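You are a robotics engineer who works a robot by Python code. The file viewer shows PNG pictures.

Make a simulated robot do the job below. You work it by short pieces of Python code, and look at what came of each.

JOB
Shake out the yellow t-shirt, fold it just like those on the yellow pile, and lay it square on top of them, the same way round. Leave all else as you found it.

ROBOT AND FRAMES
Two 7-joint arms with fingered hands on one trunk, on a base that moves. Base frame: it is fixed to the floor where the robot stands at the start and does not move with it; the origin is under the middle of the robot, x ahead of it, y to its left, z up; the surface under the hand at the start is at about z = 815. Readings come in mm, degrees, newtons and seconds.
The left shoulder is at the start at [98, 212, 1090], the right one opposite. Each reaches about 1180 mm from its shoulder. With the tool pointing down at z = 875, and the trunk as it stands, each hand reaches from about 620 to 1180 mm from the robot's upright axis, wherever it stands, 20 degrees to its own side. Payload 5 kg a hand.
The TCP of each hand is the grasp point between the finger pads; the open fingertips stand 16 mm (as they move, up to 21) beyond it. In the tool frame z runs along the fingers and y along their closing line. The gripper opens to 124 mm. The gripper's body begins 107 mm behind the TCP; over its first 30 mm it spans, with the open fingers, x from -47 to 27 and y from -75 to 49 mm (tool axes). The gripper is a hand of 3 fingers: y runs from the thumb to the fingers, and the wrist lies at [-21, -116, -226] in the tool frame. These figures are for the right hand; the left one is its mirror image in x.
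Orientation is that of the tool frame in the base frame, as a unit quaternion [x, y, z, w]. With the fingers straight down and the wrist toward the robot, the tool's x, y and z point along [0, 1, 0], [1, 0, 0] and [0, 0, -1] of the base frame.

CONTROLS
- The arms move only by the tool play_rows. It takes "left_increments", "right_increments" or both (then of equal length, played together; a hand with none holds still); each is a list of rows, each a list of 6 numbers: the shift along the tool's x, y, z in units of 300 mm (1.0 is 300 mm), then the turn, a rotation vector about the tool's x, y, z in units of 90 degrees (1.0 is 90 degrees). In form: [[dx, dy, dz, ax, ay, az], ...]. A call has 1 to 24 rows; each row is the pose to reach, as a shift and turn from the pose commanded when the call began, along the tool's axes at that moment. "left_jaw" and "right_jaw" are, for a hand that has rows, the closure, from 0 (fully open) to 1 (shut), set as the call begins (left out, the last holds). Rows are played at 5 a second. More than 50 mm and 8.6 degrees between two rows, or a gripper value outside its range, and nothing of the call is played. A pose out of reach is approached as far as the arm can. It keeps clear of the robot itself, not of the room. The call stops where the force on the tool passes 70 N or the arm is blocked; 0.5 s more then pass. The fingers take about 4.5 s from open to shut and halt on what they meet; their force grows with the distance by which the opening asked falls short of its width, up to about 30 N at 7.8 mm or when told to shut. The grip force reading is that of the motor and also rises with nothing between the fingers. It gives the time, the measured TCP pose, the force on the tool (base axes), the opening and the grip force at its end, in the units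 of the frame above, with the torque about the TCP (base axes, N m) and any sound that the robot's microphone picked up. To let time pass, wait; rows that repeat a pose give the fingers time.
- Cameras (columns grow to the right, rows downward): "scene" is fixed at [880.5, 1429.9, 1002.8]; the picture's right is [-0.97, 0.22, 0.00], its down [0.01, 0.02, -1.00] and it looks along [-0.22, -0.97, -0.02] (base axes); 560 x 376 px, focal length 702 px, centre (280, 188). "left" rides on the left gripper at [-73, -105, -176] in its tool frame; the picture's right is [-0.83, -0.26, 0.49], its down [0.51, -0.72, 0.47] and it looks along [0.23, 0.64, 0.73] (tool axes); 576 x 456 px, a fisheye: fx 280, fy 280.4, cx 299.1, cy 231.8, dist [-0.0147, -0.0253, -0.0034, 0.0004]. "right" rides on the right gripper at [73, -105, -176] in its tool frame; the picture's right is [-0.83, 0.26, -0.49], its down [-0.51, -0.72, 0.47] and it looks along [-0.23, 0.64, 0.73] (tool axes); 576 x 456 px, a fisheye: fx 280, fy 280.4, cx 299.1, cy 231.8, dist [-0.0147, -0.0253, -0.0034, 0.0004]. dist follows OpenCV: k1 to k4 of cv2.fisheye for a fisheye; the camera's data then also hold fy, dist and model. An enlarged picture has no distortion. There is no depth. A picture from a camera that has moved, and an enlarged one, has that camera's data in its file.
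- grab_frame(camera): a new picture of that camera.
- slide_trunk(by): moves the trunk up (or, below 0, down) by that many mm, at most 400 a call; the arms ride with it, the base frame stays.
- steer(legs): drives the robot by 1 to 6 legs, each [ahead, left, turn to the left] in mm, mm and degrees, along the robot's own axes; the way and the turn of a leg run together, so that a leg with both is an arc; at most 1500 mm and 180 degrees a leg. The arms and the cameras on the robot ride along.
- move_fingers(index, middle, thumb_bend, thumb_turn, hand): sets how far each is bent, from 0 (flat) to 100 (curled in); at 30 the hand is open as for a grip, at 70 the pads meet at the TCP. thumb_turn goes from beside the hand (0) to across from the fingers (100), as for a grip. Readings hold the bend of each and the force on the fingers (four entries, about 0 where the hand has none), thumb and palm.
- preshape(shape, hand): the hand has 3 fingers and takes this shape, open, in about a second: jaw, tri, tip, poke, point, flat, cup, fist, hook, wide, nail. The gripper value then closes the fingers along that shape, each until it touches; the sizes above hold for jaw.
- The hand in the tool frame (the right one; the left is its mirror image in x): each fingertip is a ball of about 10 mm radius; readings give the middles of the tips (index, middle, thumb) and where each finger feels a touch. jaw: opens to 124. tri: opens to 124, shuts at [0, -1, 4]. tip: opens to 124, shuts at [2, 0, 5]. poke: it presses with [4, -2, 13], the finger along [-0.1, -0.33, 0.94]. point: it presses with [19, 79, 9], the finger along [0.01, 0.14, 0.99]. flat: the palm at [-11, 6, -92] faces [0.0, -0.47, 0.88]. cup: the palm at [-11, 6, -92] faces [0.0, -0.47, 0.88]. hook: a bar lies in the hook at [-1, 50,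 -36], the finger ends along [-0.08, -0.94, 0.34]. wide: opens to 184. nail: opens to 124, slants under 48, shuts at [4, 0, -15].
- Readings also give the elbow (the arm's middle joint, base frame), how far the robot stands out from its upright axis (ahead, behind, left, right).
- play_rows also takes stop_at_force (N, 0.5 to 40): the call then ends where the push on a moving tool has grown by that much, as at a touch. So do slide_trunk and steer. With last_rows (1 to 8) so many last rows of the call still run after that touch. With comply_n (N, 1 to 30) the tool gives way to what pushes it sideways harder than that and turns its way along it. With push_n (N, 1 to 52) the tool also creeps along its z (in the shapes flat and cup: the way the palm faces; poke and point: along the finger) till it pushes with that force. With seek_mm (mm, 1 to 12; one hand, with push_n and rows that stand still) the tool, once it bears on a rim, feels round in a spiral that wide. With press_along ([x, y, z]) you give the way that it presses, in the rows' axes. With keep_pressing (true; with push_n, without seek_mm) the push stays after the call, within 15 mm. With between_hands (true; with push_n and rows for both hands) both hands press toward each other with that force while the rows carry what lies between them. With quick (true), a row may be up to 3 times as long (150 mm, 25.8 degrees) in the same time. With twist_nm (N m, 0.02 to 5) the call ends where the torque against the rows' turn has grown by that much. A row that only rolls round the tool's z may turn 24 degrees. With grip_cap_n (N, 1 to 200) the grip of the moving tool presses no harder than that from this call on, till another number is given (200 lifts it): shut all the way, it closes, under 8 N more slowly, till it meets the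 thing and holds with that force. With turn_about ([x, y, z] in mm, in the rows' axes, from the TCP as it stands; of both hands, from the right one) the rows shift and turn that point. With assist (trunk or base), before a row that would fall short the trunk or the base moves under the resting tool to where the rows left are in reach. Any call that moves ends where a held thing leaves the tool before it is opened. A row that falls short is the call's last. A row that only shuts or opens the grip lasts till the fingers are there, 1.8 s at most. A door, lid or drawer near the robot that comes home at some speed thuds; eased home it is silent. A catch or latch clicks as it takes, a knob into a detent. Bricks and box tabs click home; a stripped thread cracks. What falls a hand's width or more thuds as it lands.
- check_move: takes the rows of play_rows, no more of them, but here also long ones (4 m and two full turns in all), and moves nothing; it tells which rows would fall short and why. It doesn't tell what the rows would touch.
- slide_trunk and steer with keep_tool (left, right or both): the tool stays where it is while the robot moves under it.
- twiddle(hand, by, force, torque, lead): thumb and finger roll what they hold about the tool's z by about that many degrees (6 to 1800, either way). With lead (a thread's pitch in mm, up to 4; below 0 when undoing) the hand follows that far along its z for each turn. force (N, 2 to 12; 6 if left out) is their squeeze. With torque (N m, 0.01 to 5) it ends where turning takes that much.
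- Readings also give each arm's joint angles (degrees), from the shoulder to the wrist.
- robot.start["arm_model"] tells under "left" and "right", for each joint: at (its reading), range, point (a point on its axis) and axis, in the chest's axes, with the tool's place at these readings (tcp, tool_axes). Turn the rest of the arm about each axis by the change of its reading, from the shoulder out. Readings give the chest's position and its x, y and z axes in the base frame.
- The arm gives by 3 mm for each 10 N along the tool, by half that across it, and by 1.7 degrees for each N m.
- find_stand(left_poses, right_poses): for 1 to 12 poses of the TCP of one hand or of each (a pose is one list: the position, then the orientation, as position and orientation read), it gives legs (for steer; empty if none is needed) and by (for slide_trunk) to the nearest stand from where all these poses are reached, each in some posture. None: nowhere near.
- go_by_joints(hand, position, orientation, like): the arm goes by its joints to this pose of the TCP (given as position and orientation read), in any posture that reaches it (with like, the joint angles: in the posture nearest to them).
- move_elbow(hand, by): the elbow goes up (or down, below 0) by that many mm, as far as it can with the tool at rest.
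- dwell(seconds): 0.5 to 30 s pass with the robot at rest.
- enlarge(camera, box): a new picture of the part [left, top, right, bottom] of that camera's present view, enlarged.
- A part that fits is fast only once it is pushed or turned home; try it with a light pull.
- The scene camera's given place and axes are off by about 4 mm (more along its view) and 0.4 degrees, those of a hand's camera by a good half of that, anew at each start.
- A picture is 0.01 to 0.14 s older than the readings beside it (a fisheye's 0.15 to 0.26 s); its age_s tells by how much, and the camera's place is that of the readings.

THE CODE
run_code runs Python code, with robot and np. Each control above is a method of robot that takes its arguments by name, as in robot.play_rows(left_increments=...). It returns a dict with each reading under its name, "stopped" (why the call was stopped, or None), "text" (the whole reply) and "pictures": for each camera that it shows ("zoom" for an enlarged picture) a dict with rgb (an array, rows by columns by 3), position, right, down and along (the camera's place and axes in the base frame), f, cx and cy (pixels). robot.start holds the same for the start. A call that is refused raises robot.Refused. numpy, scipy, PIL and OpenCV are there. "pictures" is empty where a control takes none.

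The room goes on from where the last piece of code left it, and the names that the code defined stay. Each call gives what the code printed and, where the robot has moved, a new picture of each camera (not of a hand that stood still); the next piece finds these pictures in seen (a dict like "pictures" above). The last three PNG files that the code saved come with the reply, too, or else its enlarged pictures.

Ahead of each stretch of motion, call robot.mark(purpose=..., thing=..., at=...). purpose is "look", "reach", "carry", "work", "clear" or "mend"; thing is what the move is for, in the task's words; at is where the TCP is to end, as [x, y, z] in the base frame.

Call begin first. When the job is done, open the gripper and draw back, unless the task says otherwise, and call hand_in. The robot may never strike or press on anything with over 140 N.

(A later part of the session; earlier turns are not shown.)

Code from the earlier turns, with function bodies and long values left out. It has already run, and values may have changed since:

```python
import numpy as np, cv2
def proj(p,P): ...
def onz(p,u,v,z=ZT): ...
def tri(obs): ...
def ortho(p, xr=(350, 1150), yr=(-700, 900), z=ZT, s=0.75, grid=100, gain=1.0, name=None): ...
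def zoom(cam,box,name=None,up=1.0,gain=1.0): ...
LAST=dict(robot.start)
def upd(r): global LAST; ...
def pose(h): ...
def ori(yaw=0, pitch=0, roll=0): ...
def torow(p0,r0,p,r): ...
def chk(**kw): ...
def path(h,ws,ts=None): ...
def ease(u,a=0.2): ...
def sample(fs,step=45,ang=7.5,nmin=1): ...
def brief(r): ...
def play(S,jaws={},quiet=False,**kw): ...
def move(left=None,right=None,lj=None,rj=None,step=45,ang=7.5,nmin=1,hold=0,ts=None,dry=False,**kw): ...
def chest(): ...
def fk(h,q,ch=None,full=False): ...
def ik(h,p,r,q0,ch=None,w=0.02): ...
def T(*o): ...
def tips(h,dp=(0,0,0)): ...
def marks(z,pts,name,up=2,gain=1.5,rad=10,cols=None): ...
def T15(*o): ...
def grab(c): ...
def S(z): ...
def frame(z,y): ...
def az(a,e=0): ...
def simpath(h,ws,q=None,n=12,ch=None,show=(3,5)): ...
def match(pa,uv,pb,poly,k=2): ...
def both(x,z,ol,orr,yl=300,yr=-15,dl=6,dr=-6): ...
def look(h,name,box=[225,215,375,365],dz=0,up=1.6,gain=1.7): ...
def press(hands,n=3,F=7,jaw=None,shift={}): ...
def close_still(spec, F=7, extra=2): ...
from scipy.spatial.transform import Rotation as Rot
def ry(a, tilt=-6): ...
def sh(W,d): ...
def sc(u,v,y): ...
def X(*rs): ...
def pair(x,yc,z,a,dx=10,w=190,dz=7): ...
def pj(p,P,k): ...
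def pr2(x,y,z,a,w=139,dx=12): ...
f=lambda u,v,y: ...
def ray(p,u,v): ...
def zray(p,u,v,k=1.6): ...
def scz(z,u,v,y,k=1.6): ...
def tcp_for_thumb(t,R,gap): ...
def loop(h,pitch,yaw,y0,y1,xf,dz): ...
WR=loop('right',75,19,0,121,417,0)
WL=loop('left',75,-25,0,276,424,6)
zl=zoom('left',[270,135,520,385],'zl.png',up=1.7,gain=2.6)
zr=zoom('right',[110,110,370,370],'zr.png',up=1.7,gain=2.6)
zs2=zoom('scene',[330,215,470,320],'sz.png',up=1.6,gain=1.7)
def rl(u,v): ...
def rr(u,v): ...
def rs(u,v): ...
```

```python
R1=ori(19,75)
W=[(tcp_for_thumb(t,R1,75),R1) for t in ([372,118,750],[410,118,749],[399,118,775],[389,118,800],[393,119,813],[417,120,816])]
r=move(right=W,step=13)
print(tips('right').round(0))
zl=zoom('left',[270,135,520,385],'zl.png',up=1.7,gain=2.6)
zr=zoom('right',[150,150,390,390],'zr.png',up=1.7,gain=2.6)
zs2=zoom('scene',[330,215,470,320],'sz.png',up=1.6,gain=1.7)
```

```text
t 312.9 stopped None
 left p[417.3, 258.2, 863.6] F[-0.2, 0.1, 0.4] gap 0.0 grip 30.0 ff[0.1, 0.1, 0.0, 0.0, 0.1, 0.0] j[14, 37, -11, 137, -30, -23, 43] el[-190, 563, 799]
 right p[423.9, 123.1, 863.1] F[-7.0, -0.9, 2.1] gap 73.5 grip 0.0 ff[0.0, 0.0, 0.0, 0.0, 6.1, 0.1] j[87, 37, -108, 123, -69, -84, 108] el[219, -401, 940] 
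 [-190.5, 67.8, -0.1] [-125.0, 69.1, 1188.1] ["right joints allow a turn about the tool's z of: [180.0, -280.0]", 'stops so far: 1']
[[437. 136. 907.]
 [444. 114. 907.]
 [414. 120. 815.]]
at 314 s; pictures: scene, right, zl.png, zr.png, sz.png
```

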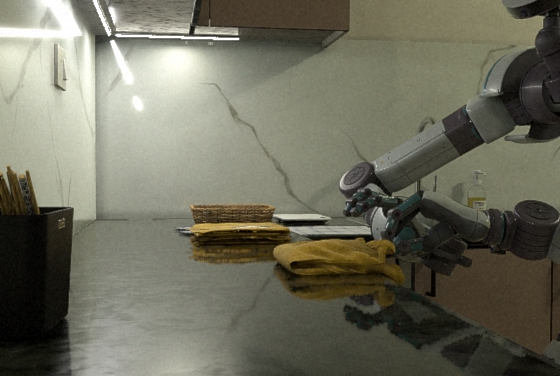

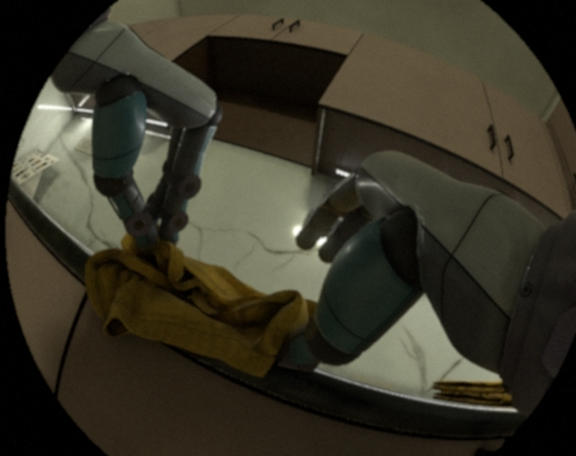

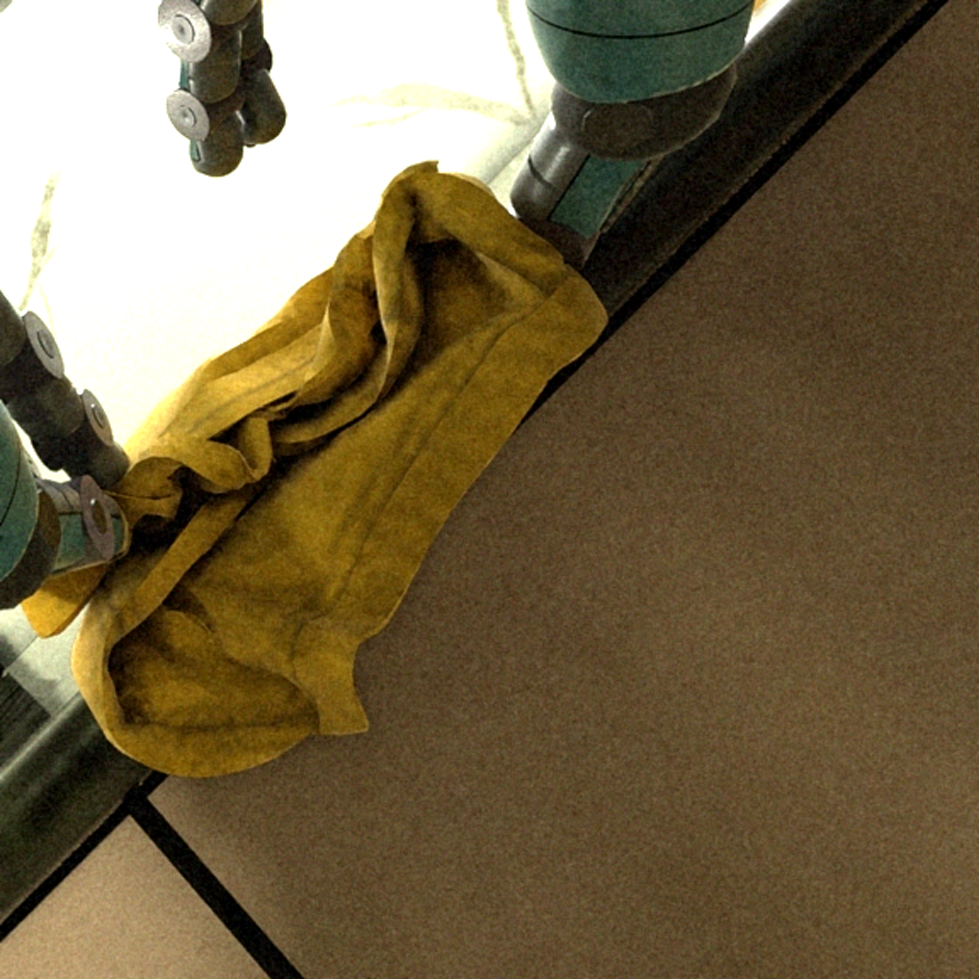

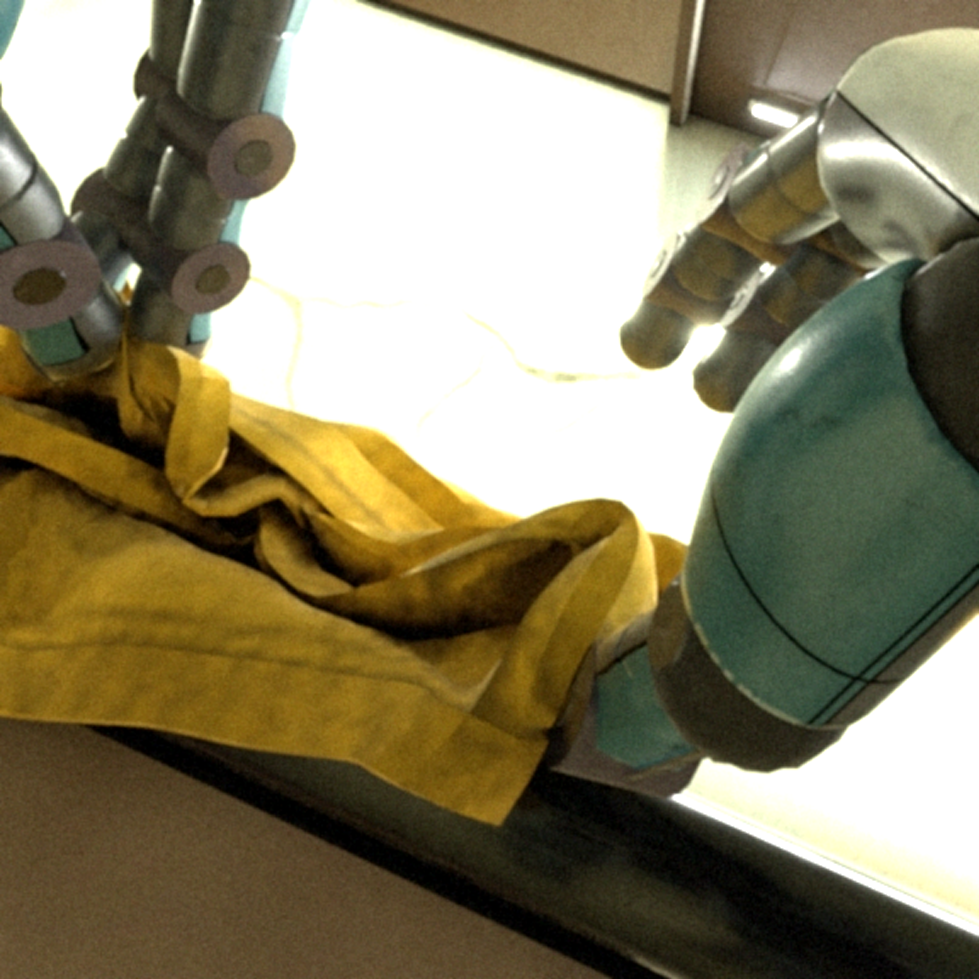

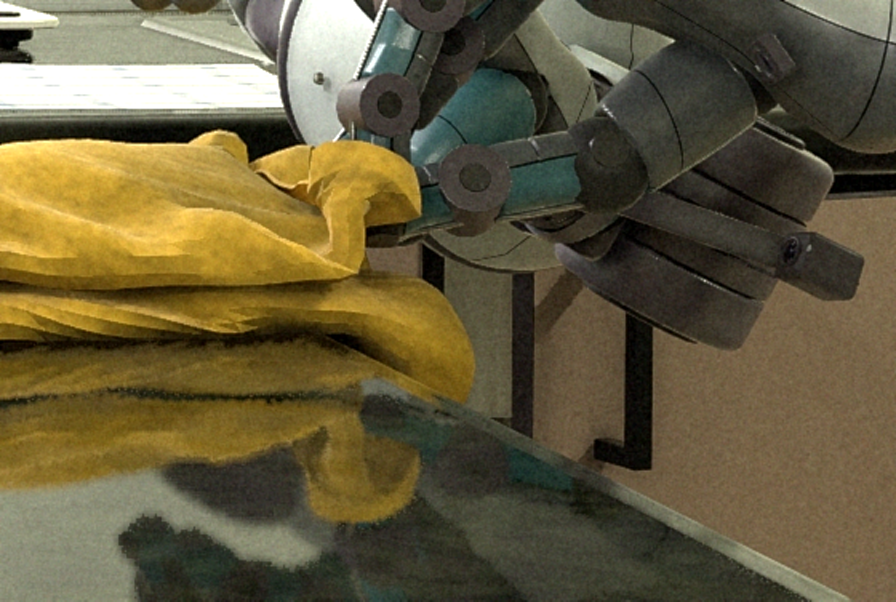

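```python
print([ (y,scz(zs2,215,133,y),scz(zs2,245,160,y)) for y in (100,120,140)])
print('corner',X(rl(435,163),rs(220,132)),X(rl(435,163),rr(675,540)))
print('flap top',X(rl(405,180),rr(620,505)),X(rl(405,180),rs(220,132)))
print('peak',X(rl(607,320),rr(500,825)),'seam',X(rl(567,272),rr(548,738)))
print('hem',X(rl(362,235),rs(220,132)),X(rl(362,235),rr(520,520)),X(rl(215,362),rr(375,432)),X(rl(215,362),rs(255,168)))
zs3=zoom('scene',[340,230,400,270],'sz.png',up=1.6,gain=1.4)
zl3=zoom('left',[340,150,460,270],'zl.png',up=1.6,gain=2.6)
```

```text
[(100, array([419., 100., 856.]), array([408., 100., 846.])), (120, array([426., 120., 858.]), array([415., 120., 849.])), (140, array([433., 140., 860.]), array([422., 140., 851.]))]
corner (array([419., 106., 858.]), [1.2, 1.2]) (array([410., 112., 857.]), [2.2, 2.2])
flap top (array([404., 126., 858.]), [3.1, 3.1]) (array([422., 115., 860.]), [2.2, 2.2])
peak (array([396., 124., 795.]), [2.4, 2.4]) seam (array([394., 122., 811.]), [2.4, 2.4])
hem (array([429., 134., 860.]), [0.2, 0.2]) (array([412., 144., 852.]), [6.9, 6.9]) (array([457., 194., 862.]), [3.1, 3.1]) (array([439., 197., 860.]), [4.6, 4.6])
at 317 s; pictures: sz.png, zl.png
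```

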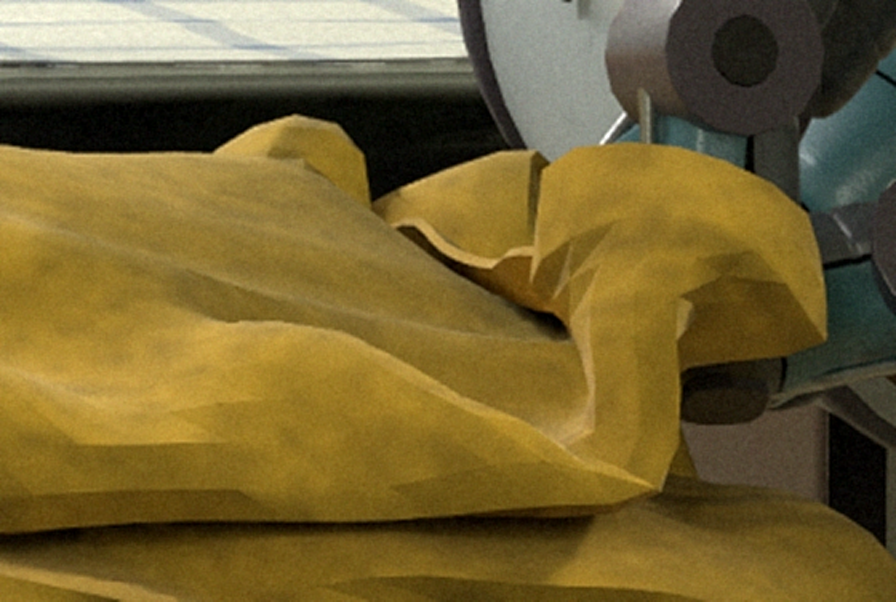

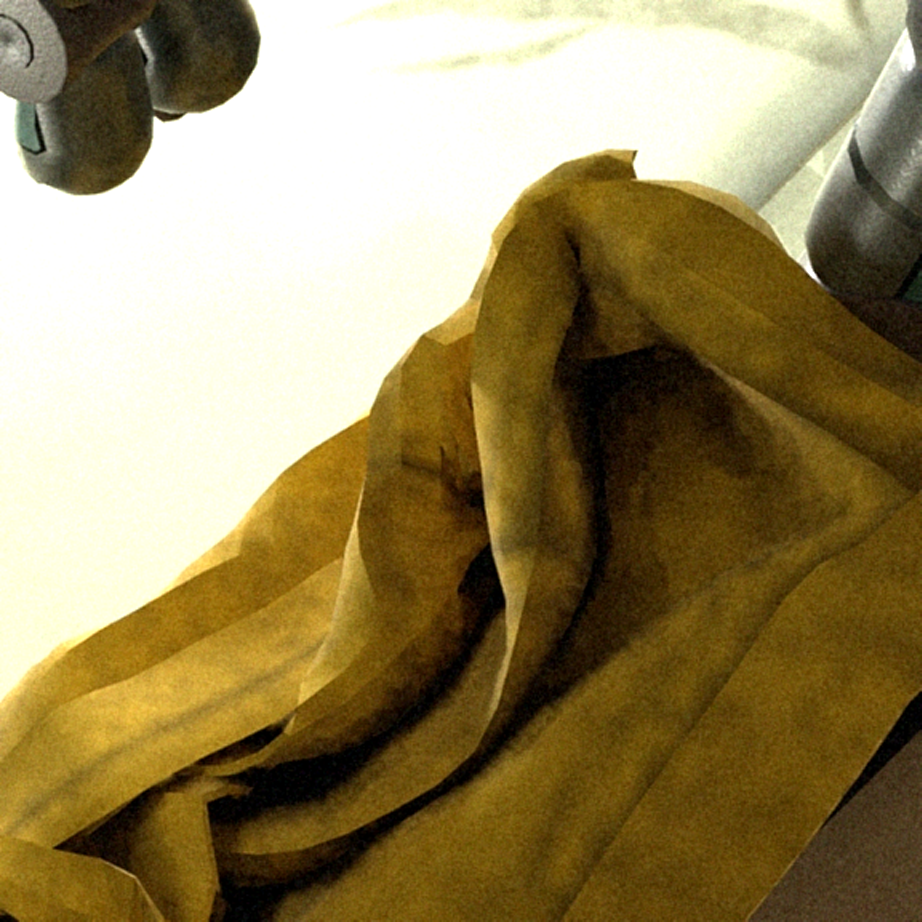

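```python
R2=ori(17,46)
T0=[408,121,818]
robot.mark(purpose='reach',thing='yellow t-shirt: collar end of the folded stack, right side',at=list(tcp_for_thumb(T0,R2,2).round()))
Ws=[(tcp_for_thumb(T0,ori(18,p),74),ori(18,p)) for p in (65,55)]+[(tcp_for_thumb(T0,R2,74),R2)]
r=move(right=Ws,nmin=5,quiet=True)
p0,R0=pose('right')
n=14
rows=[[0,-36*min(1,(i+1)/n)/300,0,0,0,0] for i in range(n+3)]
r=robot.play_rows(right_increments=rows,right_jaw=1.0); upd(r); brief(r)
print(LAST['right_fingertips'],tips('right').round(0))
zl=zoom('left',[270,135,520,385],'zl.png',up=1.7,gain=2.6)
zr=zoom('right',[150,150,390,390],'zr.png',up=1.7,gain=2.2)
zs2=zoom('scene',[320,205,460,310],'sz.png',up=1.6,gain=1.7)
```

```text
t 322.2 stopped None
 left p[417.6, 258.3, 863.2] F[-0.1, -0.4, 0.5] gap 0.0 grip 30.1 ff[0.0, 0.0, 0.0, 0.1, 0.0, 0.0] j[14, 37, -11, 137, -30, -23, 43] el[-191, 562, 800]
 right p[416.0, 122.0, 828.9] F[1.0, 0.5, 3.6] gap 0.0 grip 30.3 ff[0.0, 0.0, 0.0, 0.1, 0.1, 0.0] j[90, 37, -103, 132, -34, -82, 94] el[233, -403, 965] 
 [-190.4, 67.8, -0.1] [-124.7, 69.3, 1189.4] ["right joints allow a turn about the tool's z of: [140.0, -120.0]", 'stops so far: 1']
[[8.6, 8.9, 5.4], [-15.3, 7.9, 5.3], [-0.9, -13.2, 4.1]] [[423. 133. 832.]
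 [429. 110. 831.]
 [410. 119. 816.]]
at 323 s; pictures: scene, right, zl.png, zr.png, sz.png
```

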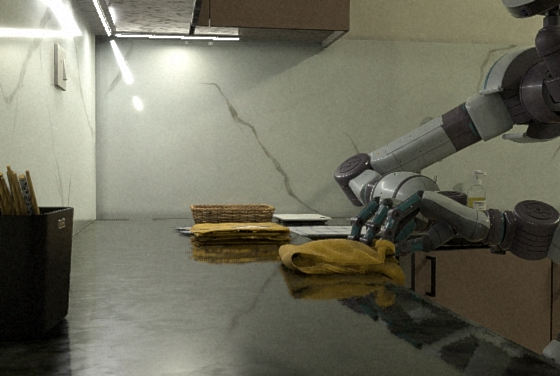

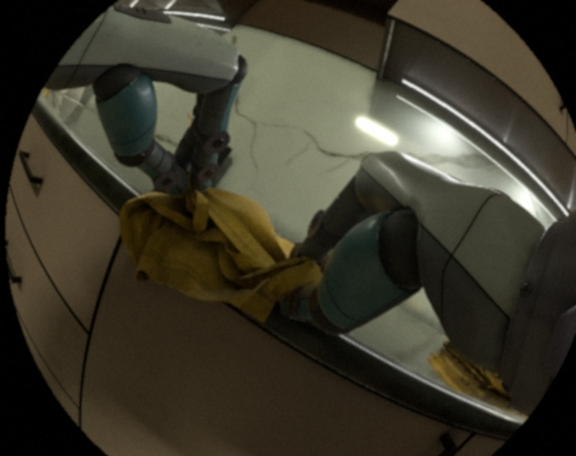

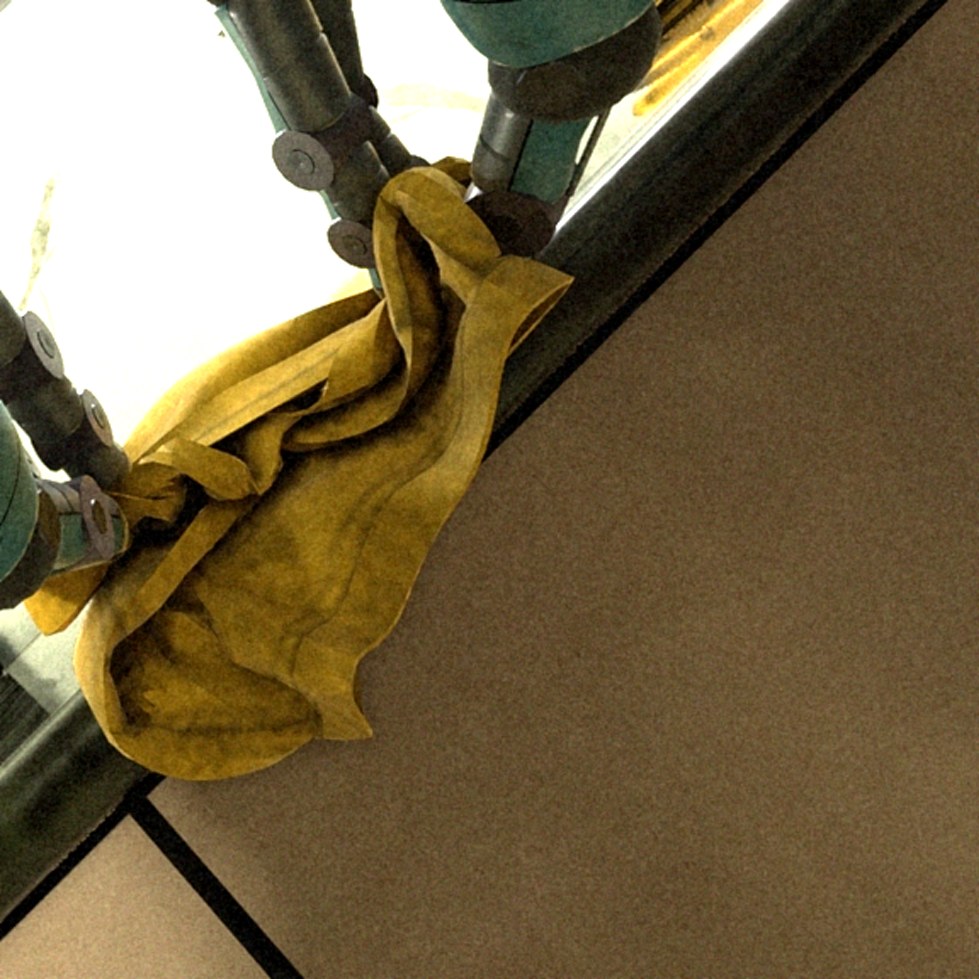

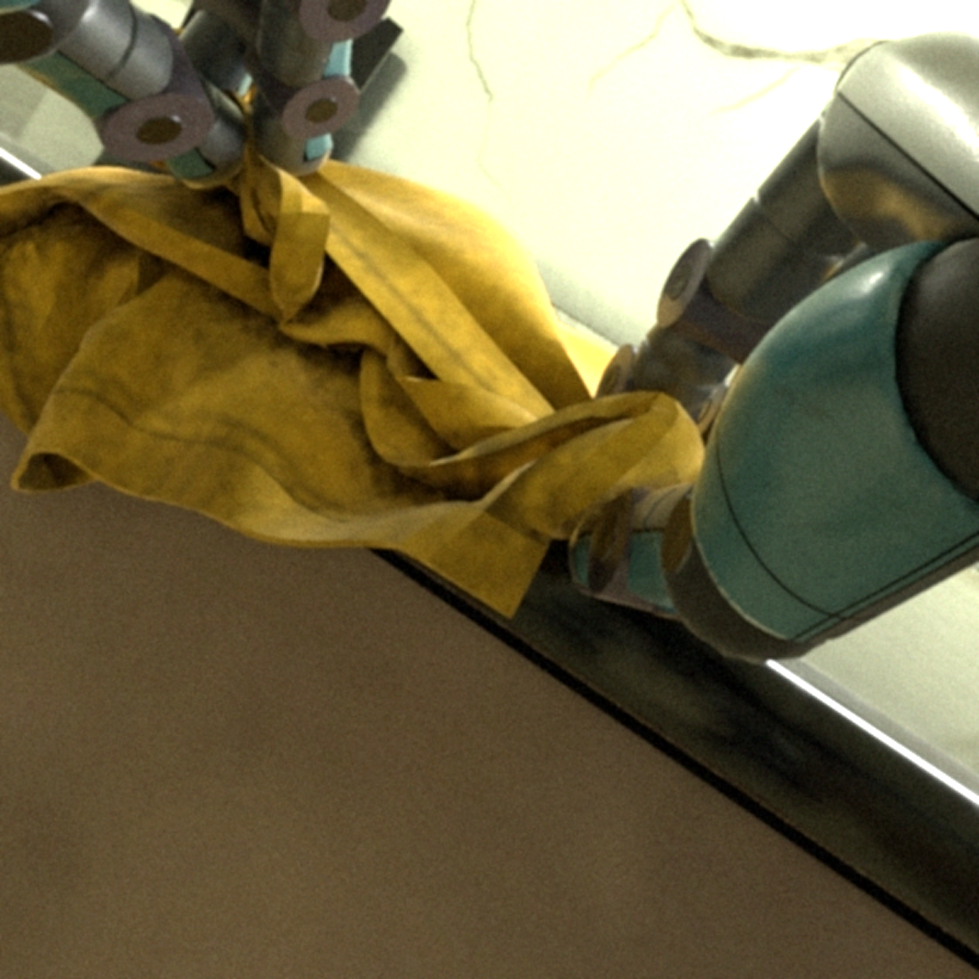

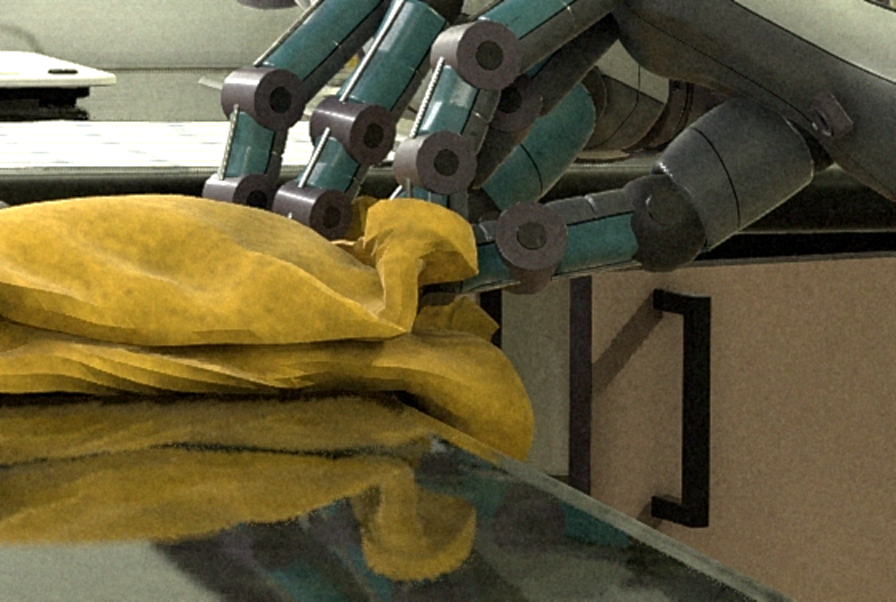

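```python
p0,R0=pose('left')
R1=ori(-24,75); Rm=R0*Rot.from_rotvec((R0.inv()*R1).as_rotvec()*0.25)
robot.mark(purpose='reach',thing='yellow t-shirt: collar end of the folded stack, left side',at=[421,274,835])
r=move(left=[(p0+np.array([0,0,1]),R0)],lj=0.82,nmin=1,hold=2,quiet=True)
r=move(left=[(p0+np.array([-50,2,5]),Rm)],nmin=3,quiet=True)
r=move(left=[(tcp_for_thumb([356,279,778],R1,75),R1)],lj=0.40,nmin=6)
print(tips('left').round(0))
zl=zoom('left',[220,150,480,410],'zl.png',up=1.7,gain=2.6)
zr=zoom('right',[60,100,320,360],'zr.png',up=1.7,gain=2.2)
zs2=zoom('scene',[320,215,460,320],'sz.png',up=1.6,gain=1.7)
```

```text
t 328.4 stopped None
 left p[318.2, 278.2, 806.6] F[0.3, 0.0, 1.1] gap 73.2 grip 0.0 ff[0.0, 0.0, 0.0, 0.1, 0.1, 0.0] j[21, 12, -1, 88, -6, 98, 7] el[-158, 380, 712]
 right p[415.9, 122.2, 829.0] F[0.4, 0.5, 3.5] gap 0.0 grip 29.8 ff[0.0, 0.0, 0.0, 0.0, 0.1, 0.0] j[90, 37, -103, 132, -34, -83, 94] el[234, -403, 964] 
 [-190.4, 67.8, -0.1] [-124.2, 69.0, 1188.7] ["left joints allow a turn about the tool's z of: [120.0, -220.0]", 'stops so far: 1']
[[285. 267. 838.]
 [289. 289. 846.]
 [356. 279. 778.]]
at 329 s; pictures: scene, left, zl.png, zr.png, sz.png
```

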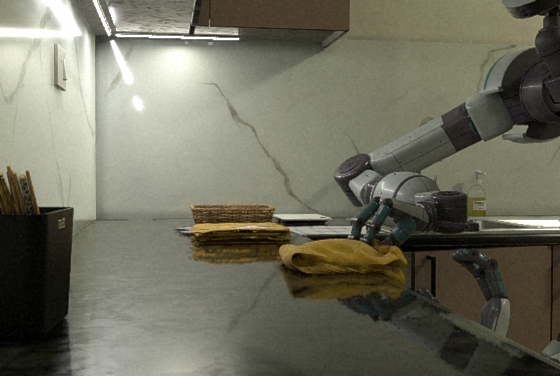

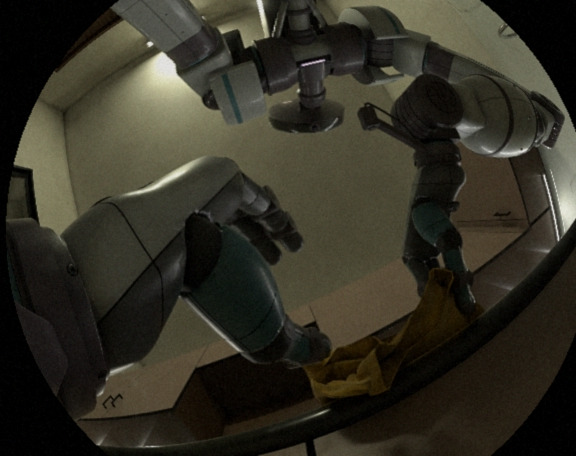

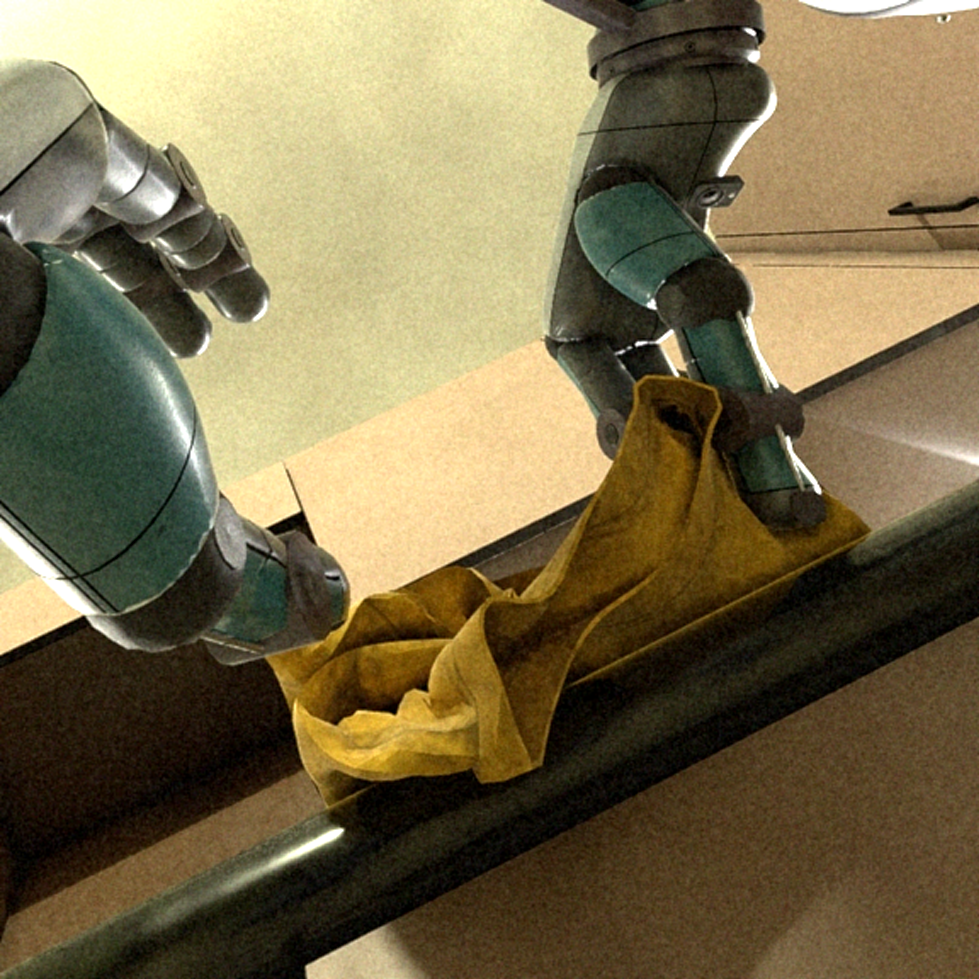

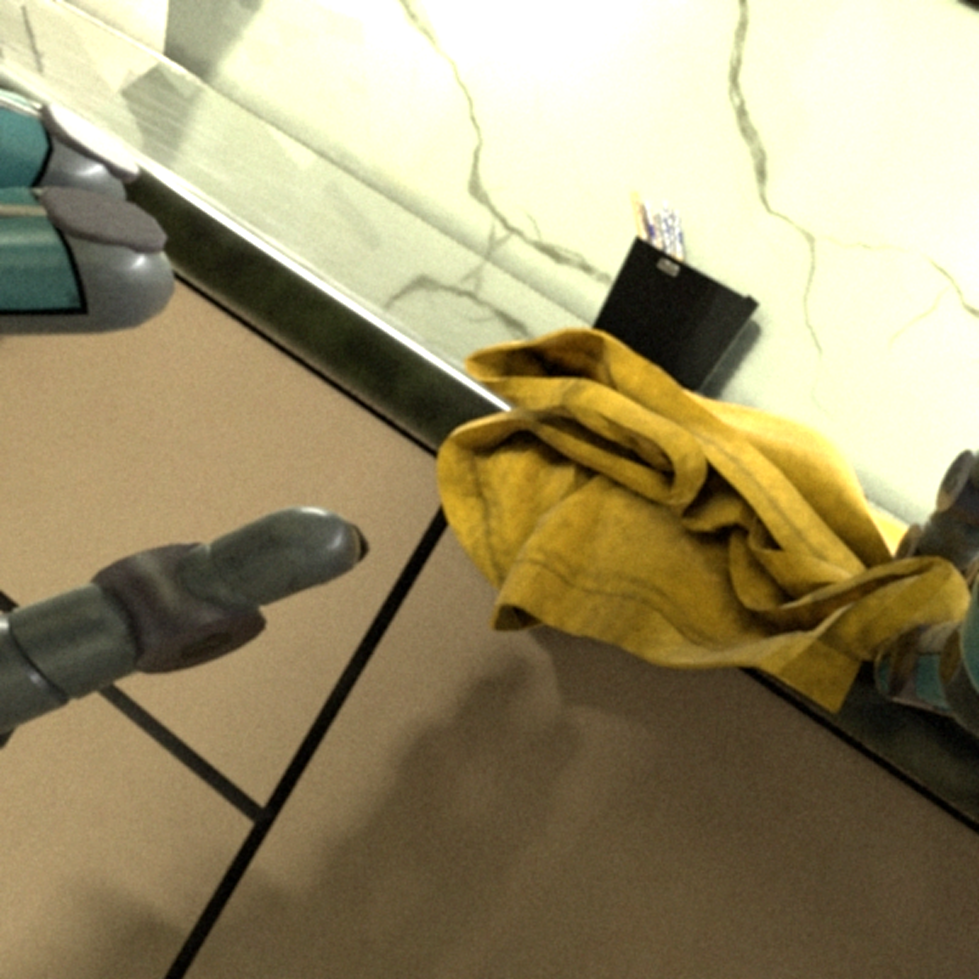

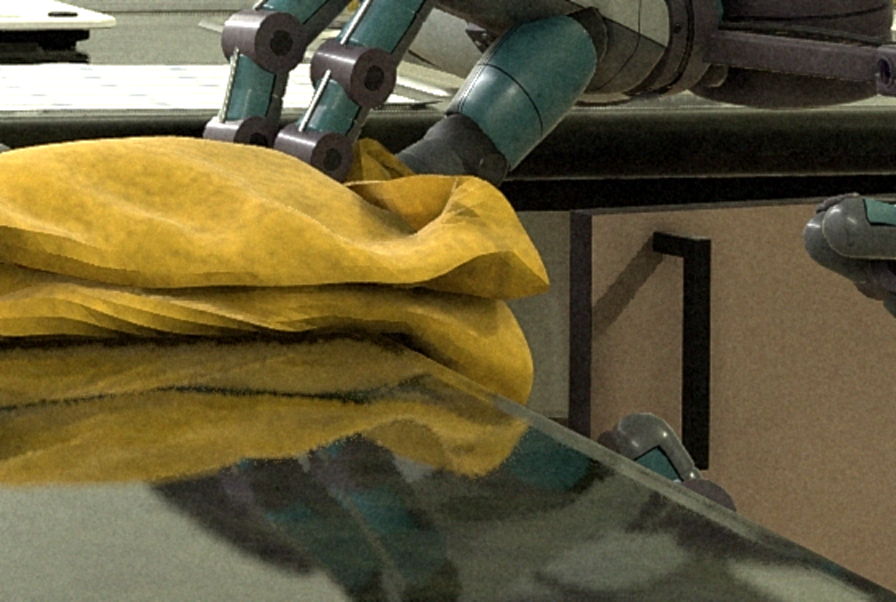

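```python
import types
for nm in ('ori','frame','az','move','play','path','press','close_still','simpath','fk','ik','pose','tips','look','zoom','ortho','proj','onz','S','chk','upd','brief','grab'):
    fn=globals()[nm]
    def names(c):
        s=set(c.co_names)
        for k_ in c.co_consts:
            if isinstance(k_,types.CodeType): s|=names(k_)
        return s
    print(nm,[x for x in names(fn.__code__) if x in globals()])
print(R0.as_matrix().round(2))
```

```text
ori ['R0', 'Rot']
frame ['T', 'Rot', 'np']
az ['np']
move ['sample', 'np', 'chk', 'play', 'path']
play ['robot', 'pose', 'brief', 'np', 'torow', 'upd']
path ['pose', 'Slerp', 'PchipInterpolator', 'np', 'Rot']
press ['robot', 'LAST', 'pose', 'np', 'brief', 'upd']
close_still ['robot', 'LAST', 'brief', 'np', 'upd']
simpath ['LAST', 'path', 'fk', 'np', 'ik']
fk ['AM', 'T', 'cv2', 'np', 'chest']
ik ['least_squares', 'AM', 'T', 'fk', 'np', 'cv2']
pose ['LAST', 'np', 'Rot']
tips ['LAST', 'pose', 'np']
look ['zoom', 'tips', 'marks']
zoom ['robot', 'Image', 'np', 'cv2']
ortho ['proj', 'np', 'Image', 'cv2']
proj ['np']
onz ['ray']
S []
chk ['robot', 'pose', 'torow']
upd ['LAST']
brief ['LAST', 'np']
grab ['robot']
[[ 0.22  0.47  0.85]
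 [ 0.94 -0.34 -0.06]
 [ 0.27  0.81 -0.52]]
at 329 s; pictures: none, as the robot has not moved
```

```python
R0=Rot.from_matrix(np.array([[0,1,0],[1,0,0],[0,0,-1.]]))
print('check deg',np.degrees((ori(17,46).inv()*pose('right')[1]).magnitude()))
print('L peak',X(rl(480,780),rr(497,628)),X(rl(540,765),rr(540,622)))
print('L shoulder low',X(rl(380,780),rr(470,555)),X(rl(325,770),rr(442,500)))
print('L sh scene',scz(zs2,533,370,290),'hem corner',scz(zs2,548,290,305),X(rl(272,655),rs(548,290)),X(rr(467,362),rs(548,290)))
print('R peak',X(rl(640,380),rr(838,710)))
print('L thumb',X(rr(325,540),rs(650,440)))
R1=ori(-24,75)
Wl=[(tcp_for_thumb([385,280,757],R1,75),R1),(tcp_for_thumb([414,280,755],R1,75),R1)]
simpath('left',Wl,n=5)
move(left=Wl,dry=True)
```

```text
check deg 0.9221897291295366
L peak (array([404., 251., 756.]), [7.6, 7.6]) (array([410., 238., 763.]), [4.4, 4.4])
L shoulder low (array([406., 273., 770.]), [7.2, 7.2]) (array([405., 288., 781.]), [4.6, 4.6])
L sh scene [401. 290. 803.] hem corner [403. 305. 829.] (array([398., 298., 829.]), [2.3, 2.3]) (array([397., 293., 827.]), [0.7, 0.7])
R peak (array([353., 145., 821.]), [12.9, 12.9])
L thumb (array([355., 269., 776.]), [1.5, 1.5])
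   [322. 277. 806.] [15 14 -1 96 -5 84 10] 0.0 [[-207, 396, 723], [219, 384, 600]]
   [332. 277. 806.] [ 10  16  -1 103  -3  69  13] 0.0 [[-244, 415, 739], [185, 388, 631]]
   [349. 276. 806.] [  6  19  -1 110  -2  52  17] 0.0 [[-266, 439, 754], [167, 391, 671]]
   [374. 276. 805.] [  5  24  -2 116   0  35  21] 0.0 [[-267, 472, 768], [166, 395, 718]]
   [423. 276. 802.] [ 10  27  -4 117   1  22  24] 0.0 [[-226, 498, 767], [205, 397, 748]]
12 rows: every row is in reach
left fingertips at the last pose, as now bent (base frame): [[435.0, 261.0, 846.0], [445.0, 283.0, 846.0], [415.0, 279.0, 754.0]]
at 329 s; pictures: scene
```

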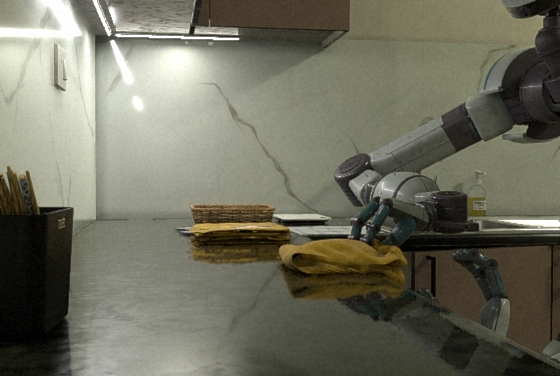

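```python
Wl=[(tcp_for_thumb([352,281,760],ori(-24,85),105),ori(-24,85)),(tcp_for_thumb([385,282,755],R1,110),R1),(tcp_for_thumb([420,282,754],R1,110),R1),(tcp_for_thumb([411,282,780],R1,110),R1),(tcp_for_thumb([403,282,805],R1,110),R1),(tcp_for_thumb([408,282,821],ori(-24,68),110),ori(-24,68)),(tcp_for_thumb([414,282,824],ori(-24,58),110),ori(-24,58))]
r=move(left=Wl[:1],lj=0.11,quiet=True)
r=move(left=Wl[1:],step=15)
print(tips('left').round(0))
zl=zoom('left',[220,150,480,410],'zl.png',up=1.7,gain=2.6)
zr=zoom('right',[60,100,320,360],'zr.png',up=1.7,gain=2.2)
zs2=zoom('scene',[320,205,460,310],'sz.png',up=1.6,gain=1.7)
```

```text
t 337.0 stopped None
 left p[442.6, 269.7, 880.7] F[-0.5, -0.2, 0.5] gap 113.5 grip 0.0 ff[0.1, 0.0, 0.0, 0.0, 0.0, 0.1] j[16, 41, -5, 132, 7, -11, 31] el[-166, 592, 818]
 right p[415.9, 122.2, 829.0] F[0.1, 0.7, 3.5] gap 0.0 grip 29.3 ff[0.0, 0.0, 0.0, 0.0, 0.1, 0.1] j[90, 37, -103, 132, -34, -83, 94] el[234, -403, 964] 
 [-190.4, 67.8, -0.1] [-124.3, 69.0, 1188.7] ["left joints allow a turn about the tool's z of: [250.0, -50.0]", 'stops so far: 1']
[[474. 248. 933.]
 [484. 268. 933.]
 [414. 283. 822.]]
at 337 s; pictures: scene, left, zl.png, zr.png, sz.png
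```

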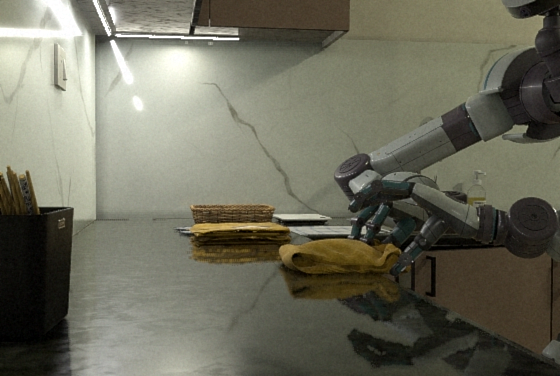

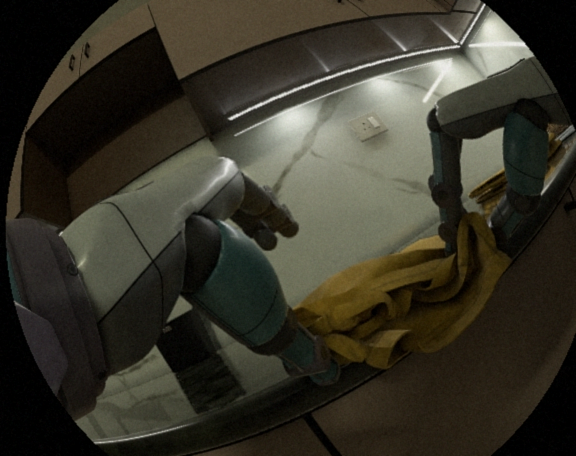

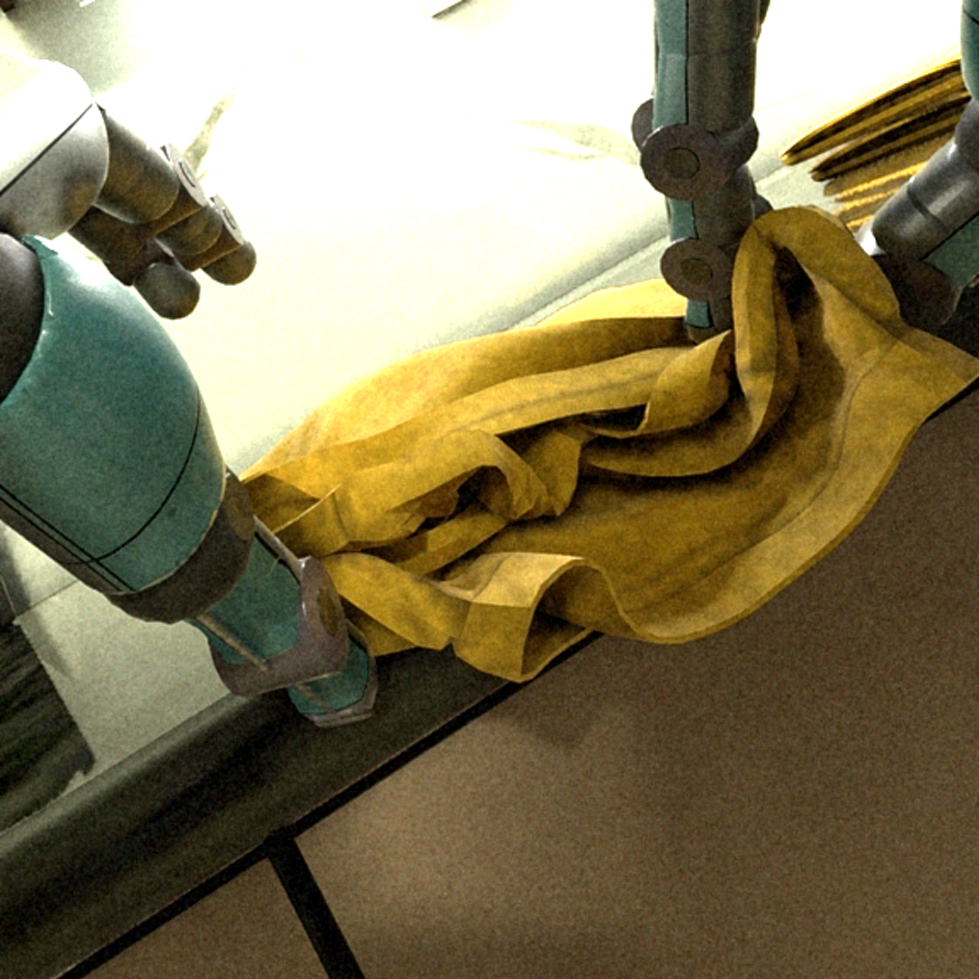

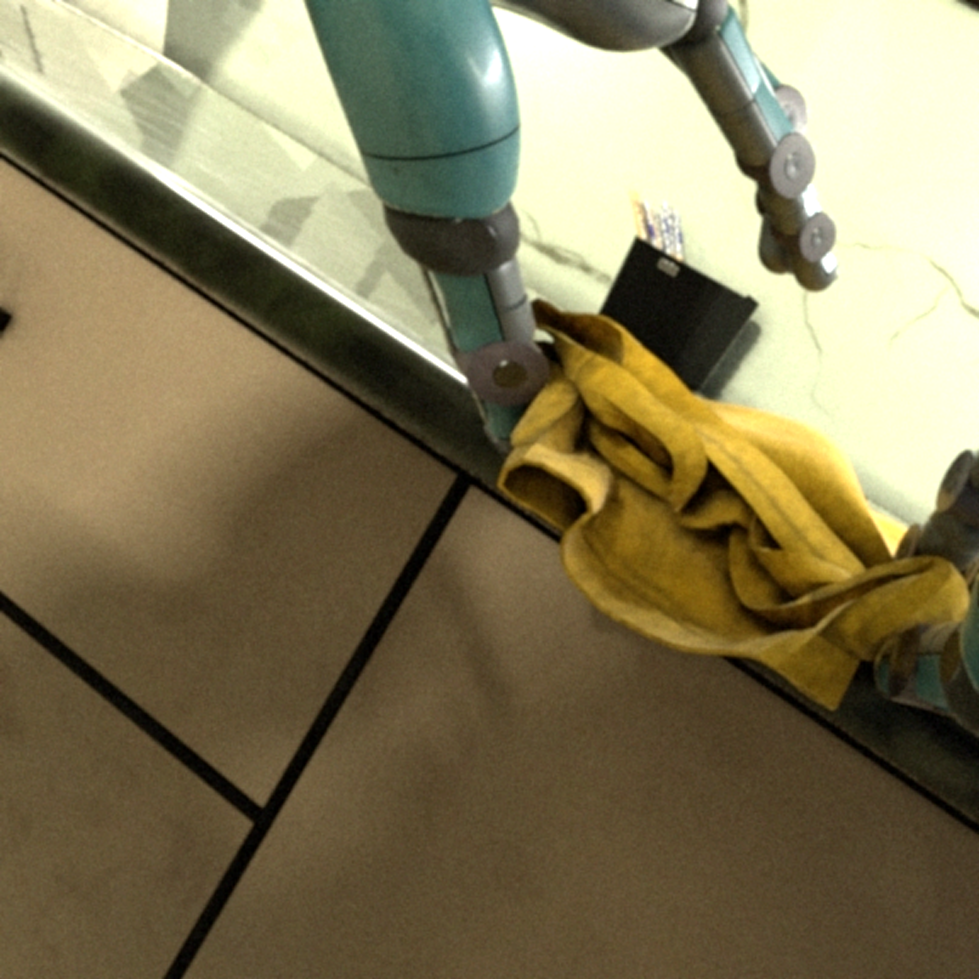

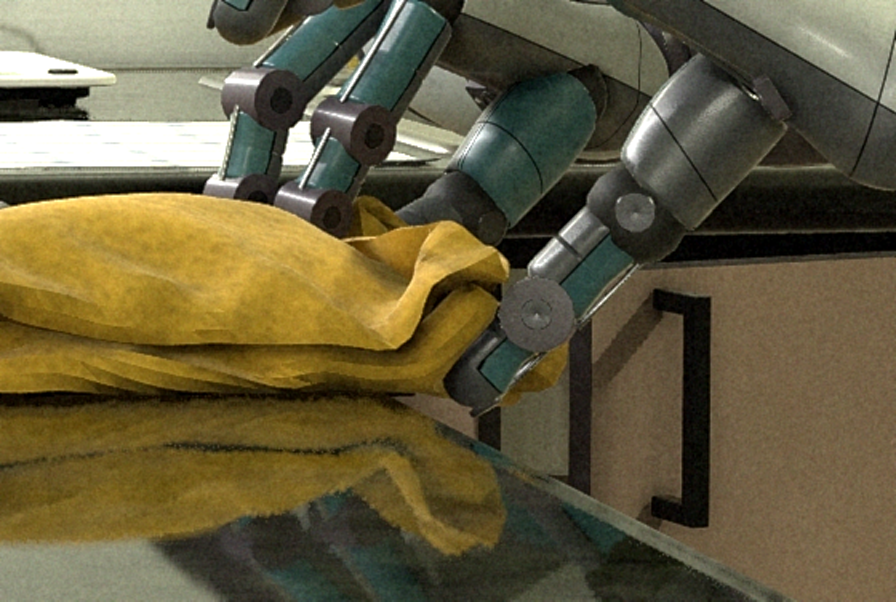

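```python
Ra=ori(-20,62); Rb=ori(-20,52)
Wl=[(tcp_for_thumb([411,277,810],Ra,110),Ra),(tcp_for_thumb([412,268,811],Ra,110),Ra),(tcp_for_thumb([415,267,824],Rb,110),Rb)]
r=move(left=Wl,step=9,quiet=True)
zs2=zoom('scene',[320,205,460,310],'sz0.png',up=1.6,gain=1.7)
zl=zoom('left',[260,260,420,420],'zl.png',up=1.7,gain=2.6)
print(tips('left').round(0))
```

```text
[[489. 232. 924.]
 [497. 253. 925.]
 [415. 266. 823.]]
at 340 s; pictures: scene, left, sz0.png, zl.png
```

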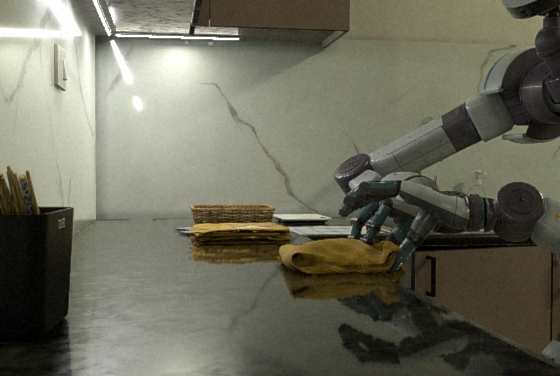

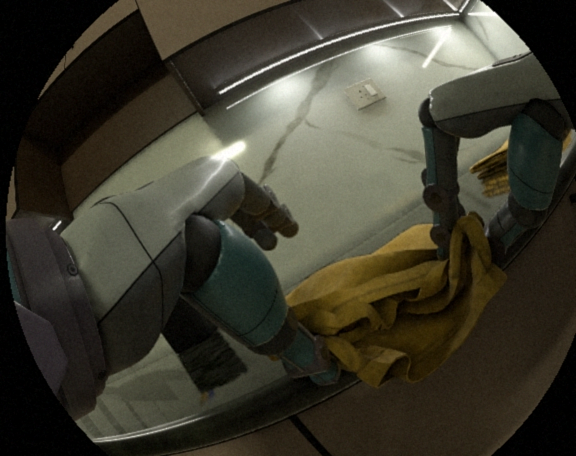

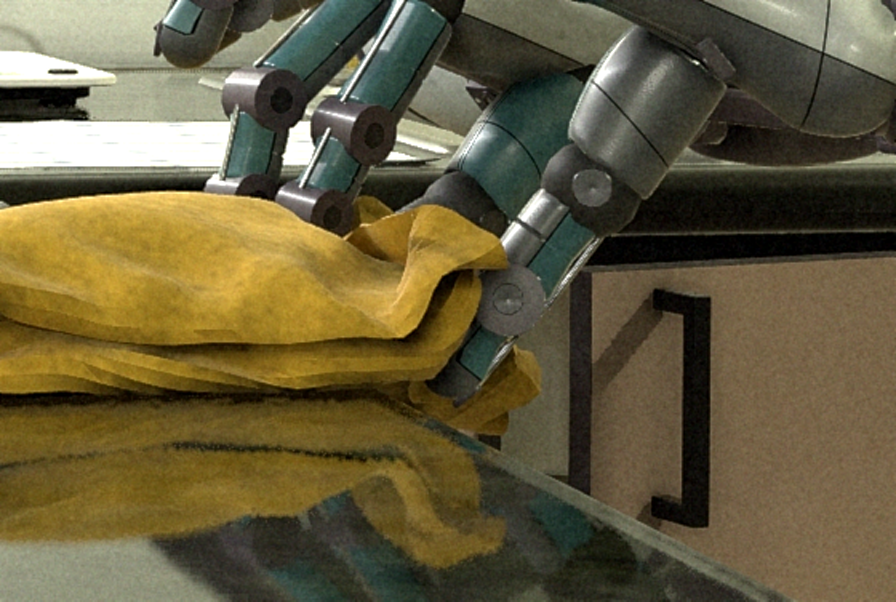

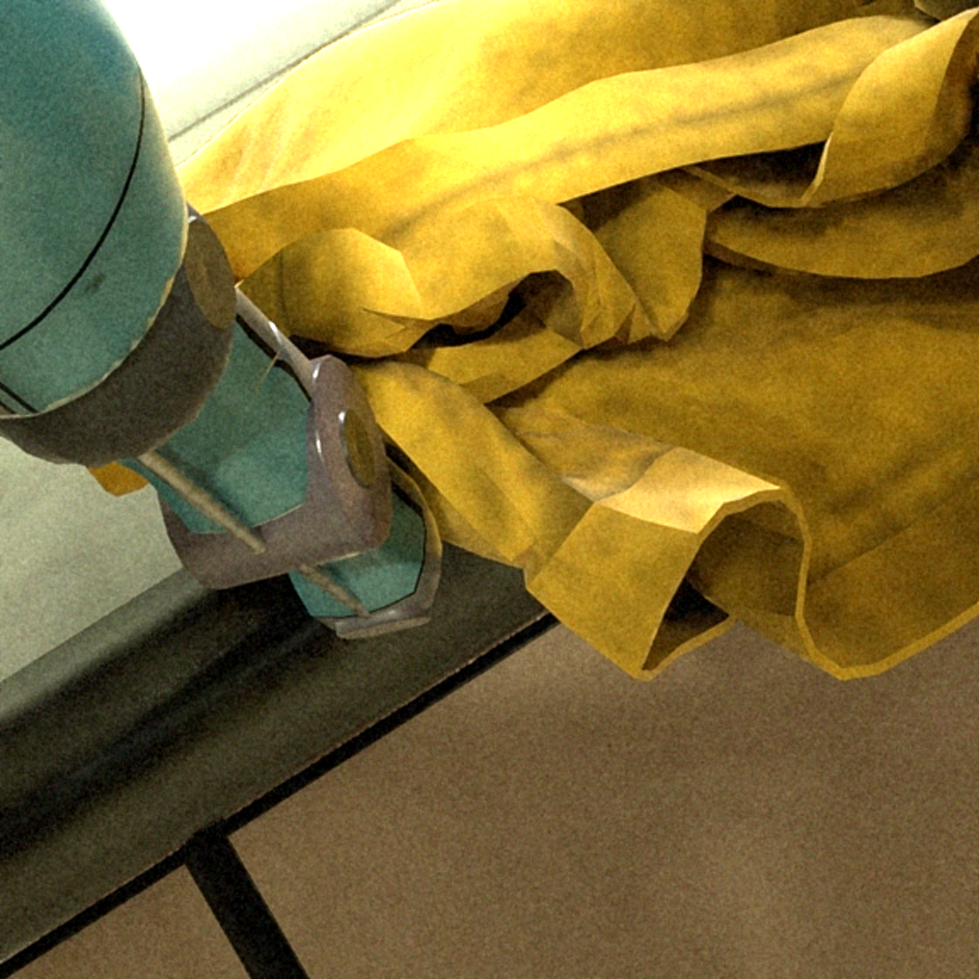

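```python
n=20
rows=[[0,-54*min(1,(i+1)/n)/300,-1/300,0,0,0] for i in range(n+3)]
r=robot.play_rows(left_increments=rows,left_jaw=1.0); upd(r); brief(r)
print(LAST['left_fingertips'],tips('left').round(0))
zl=zoom('left',[220,150,500,410],'zl.png',up=1.7,gain=2.4)
zr=zoom('right',[60,100,340,360],'zr.png',up=1.7,gain=2.2)
zs2=zoom('scene',[270,195,460,310],'sz.png',up=1.6,gain=1.7)
```

```text
t 344.8 stopped None
 left p[418.5, 265.1, 836.1] F[0.1, -0.7, 2.8] gap 0.0 grip 30.0 ff[0.0, 0.1, 0.0, 0.0, 0.0, 0.0] j[12, 36, -5, 134, 2, -18, 30] el[-198, 563, 801]
 right p[415.7, 122.0, 829.0] F[0.3, 0.6, 3.1] gap 0.0 grip 30.4 ff[0.0, 0.0, 0.0, 0.0, 0.0, 0.1] j[90, 37, -103, 132, -34, -83, 94] el[234, -403, 963] 
 [-190.4, 67.8, -0.1] [-124.7, 69.1, 1188.3] ["left joints allow a turn about the tool's z of: [50.0, -40.0]", 'stops so far: 1']
[[-8.1, 6.8, 5.7], [16.1, 6.3, 6.2], [-0.3, -15.3, 5.0]] [[424. 255. 838.]
 [432. 277. 837.]
 [413. 267. 821.]]
at 346 s; pictures: scene, left, zl.png, zr.png, sz.png
```

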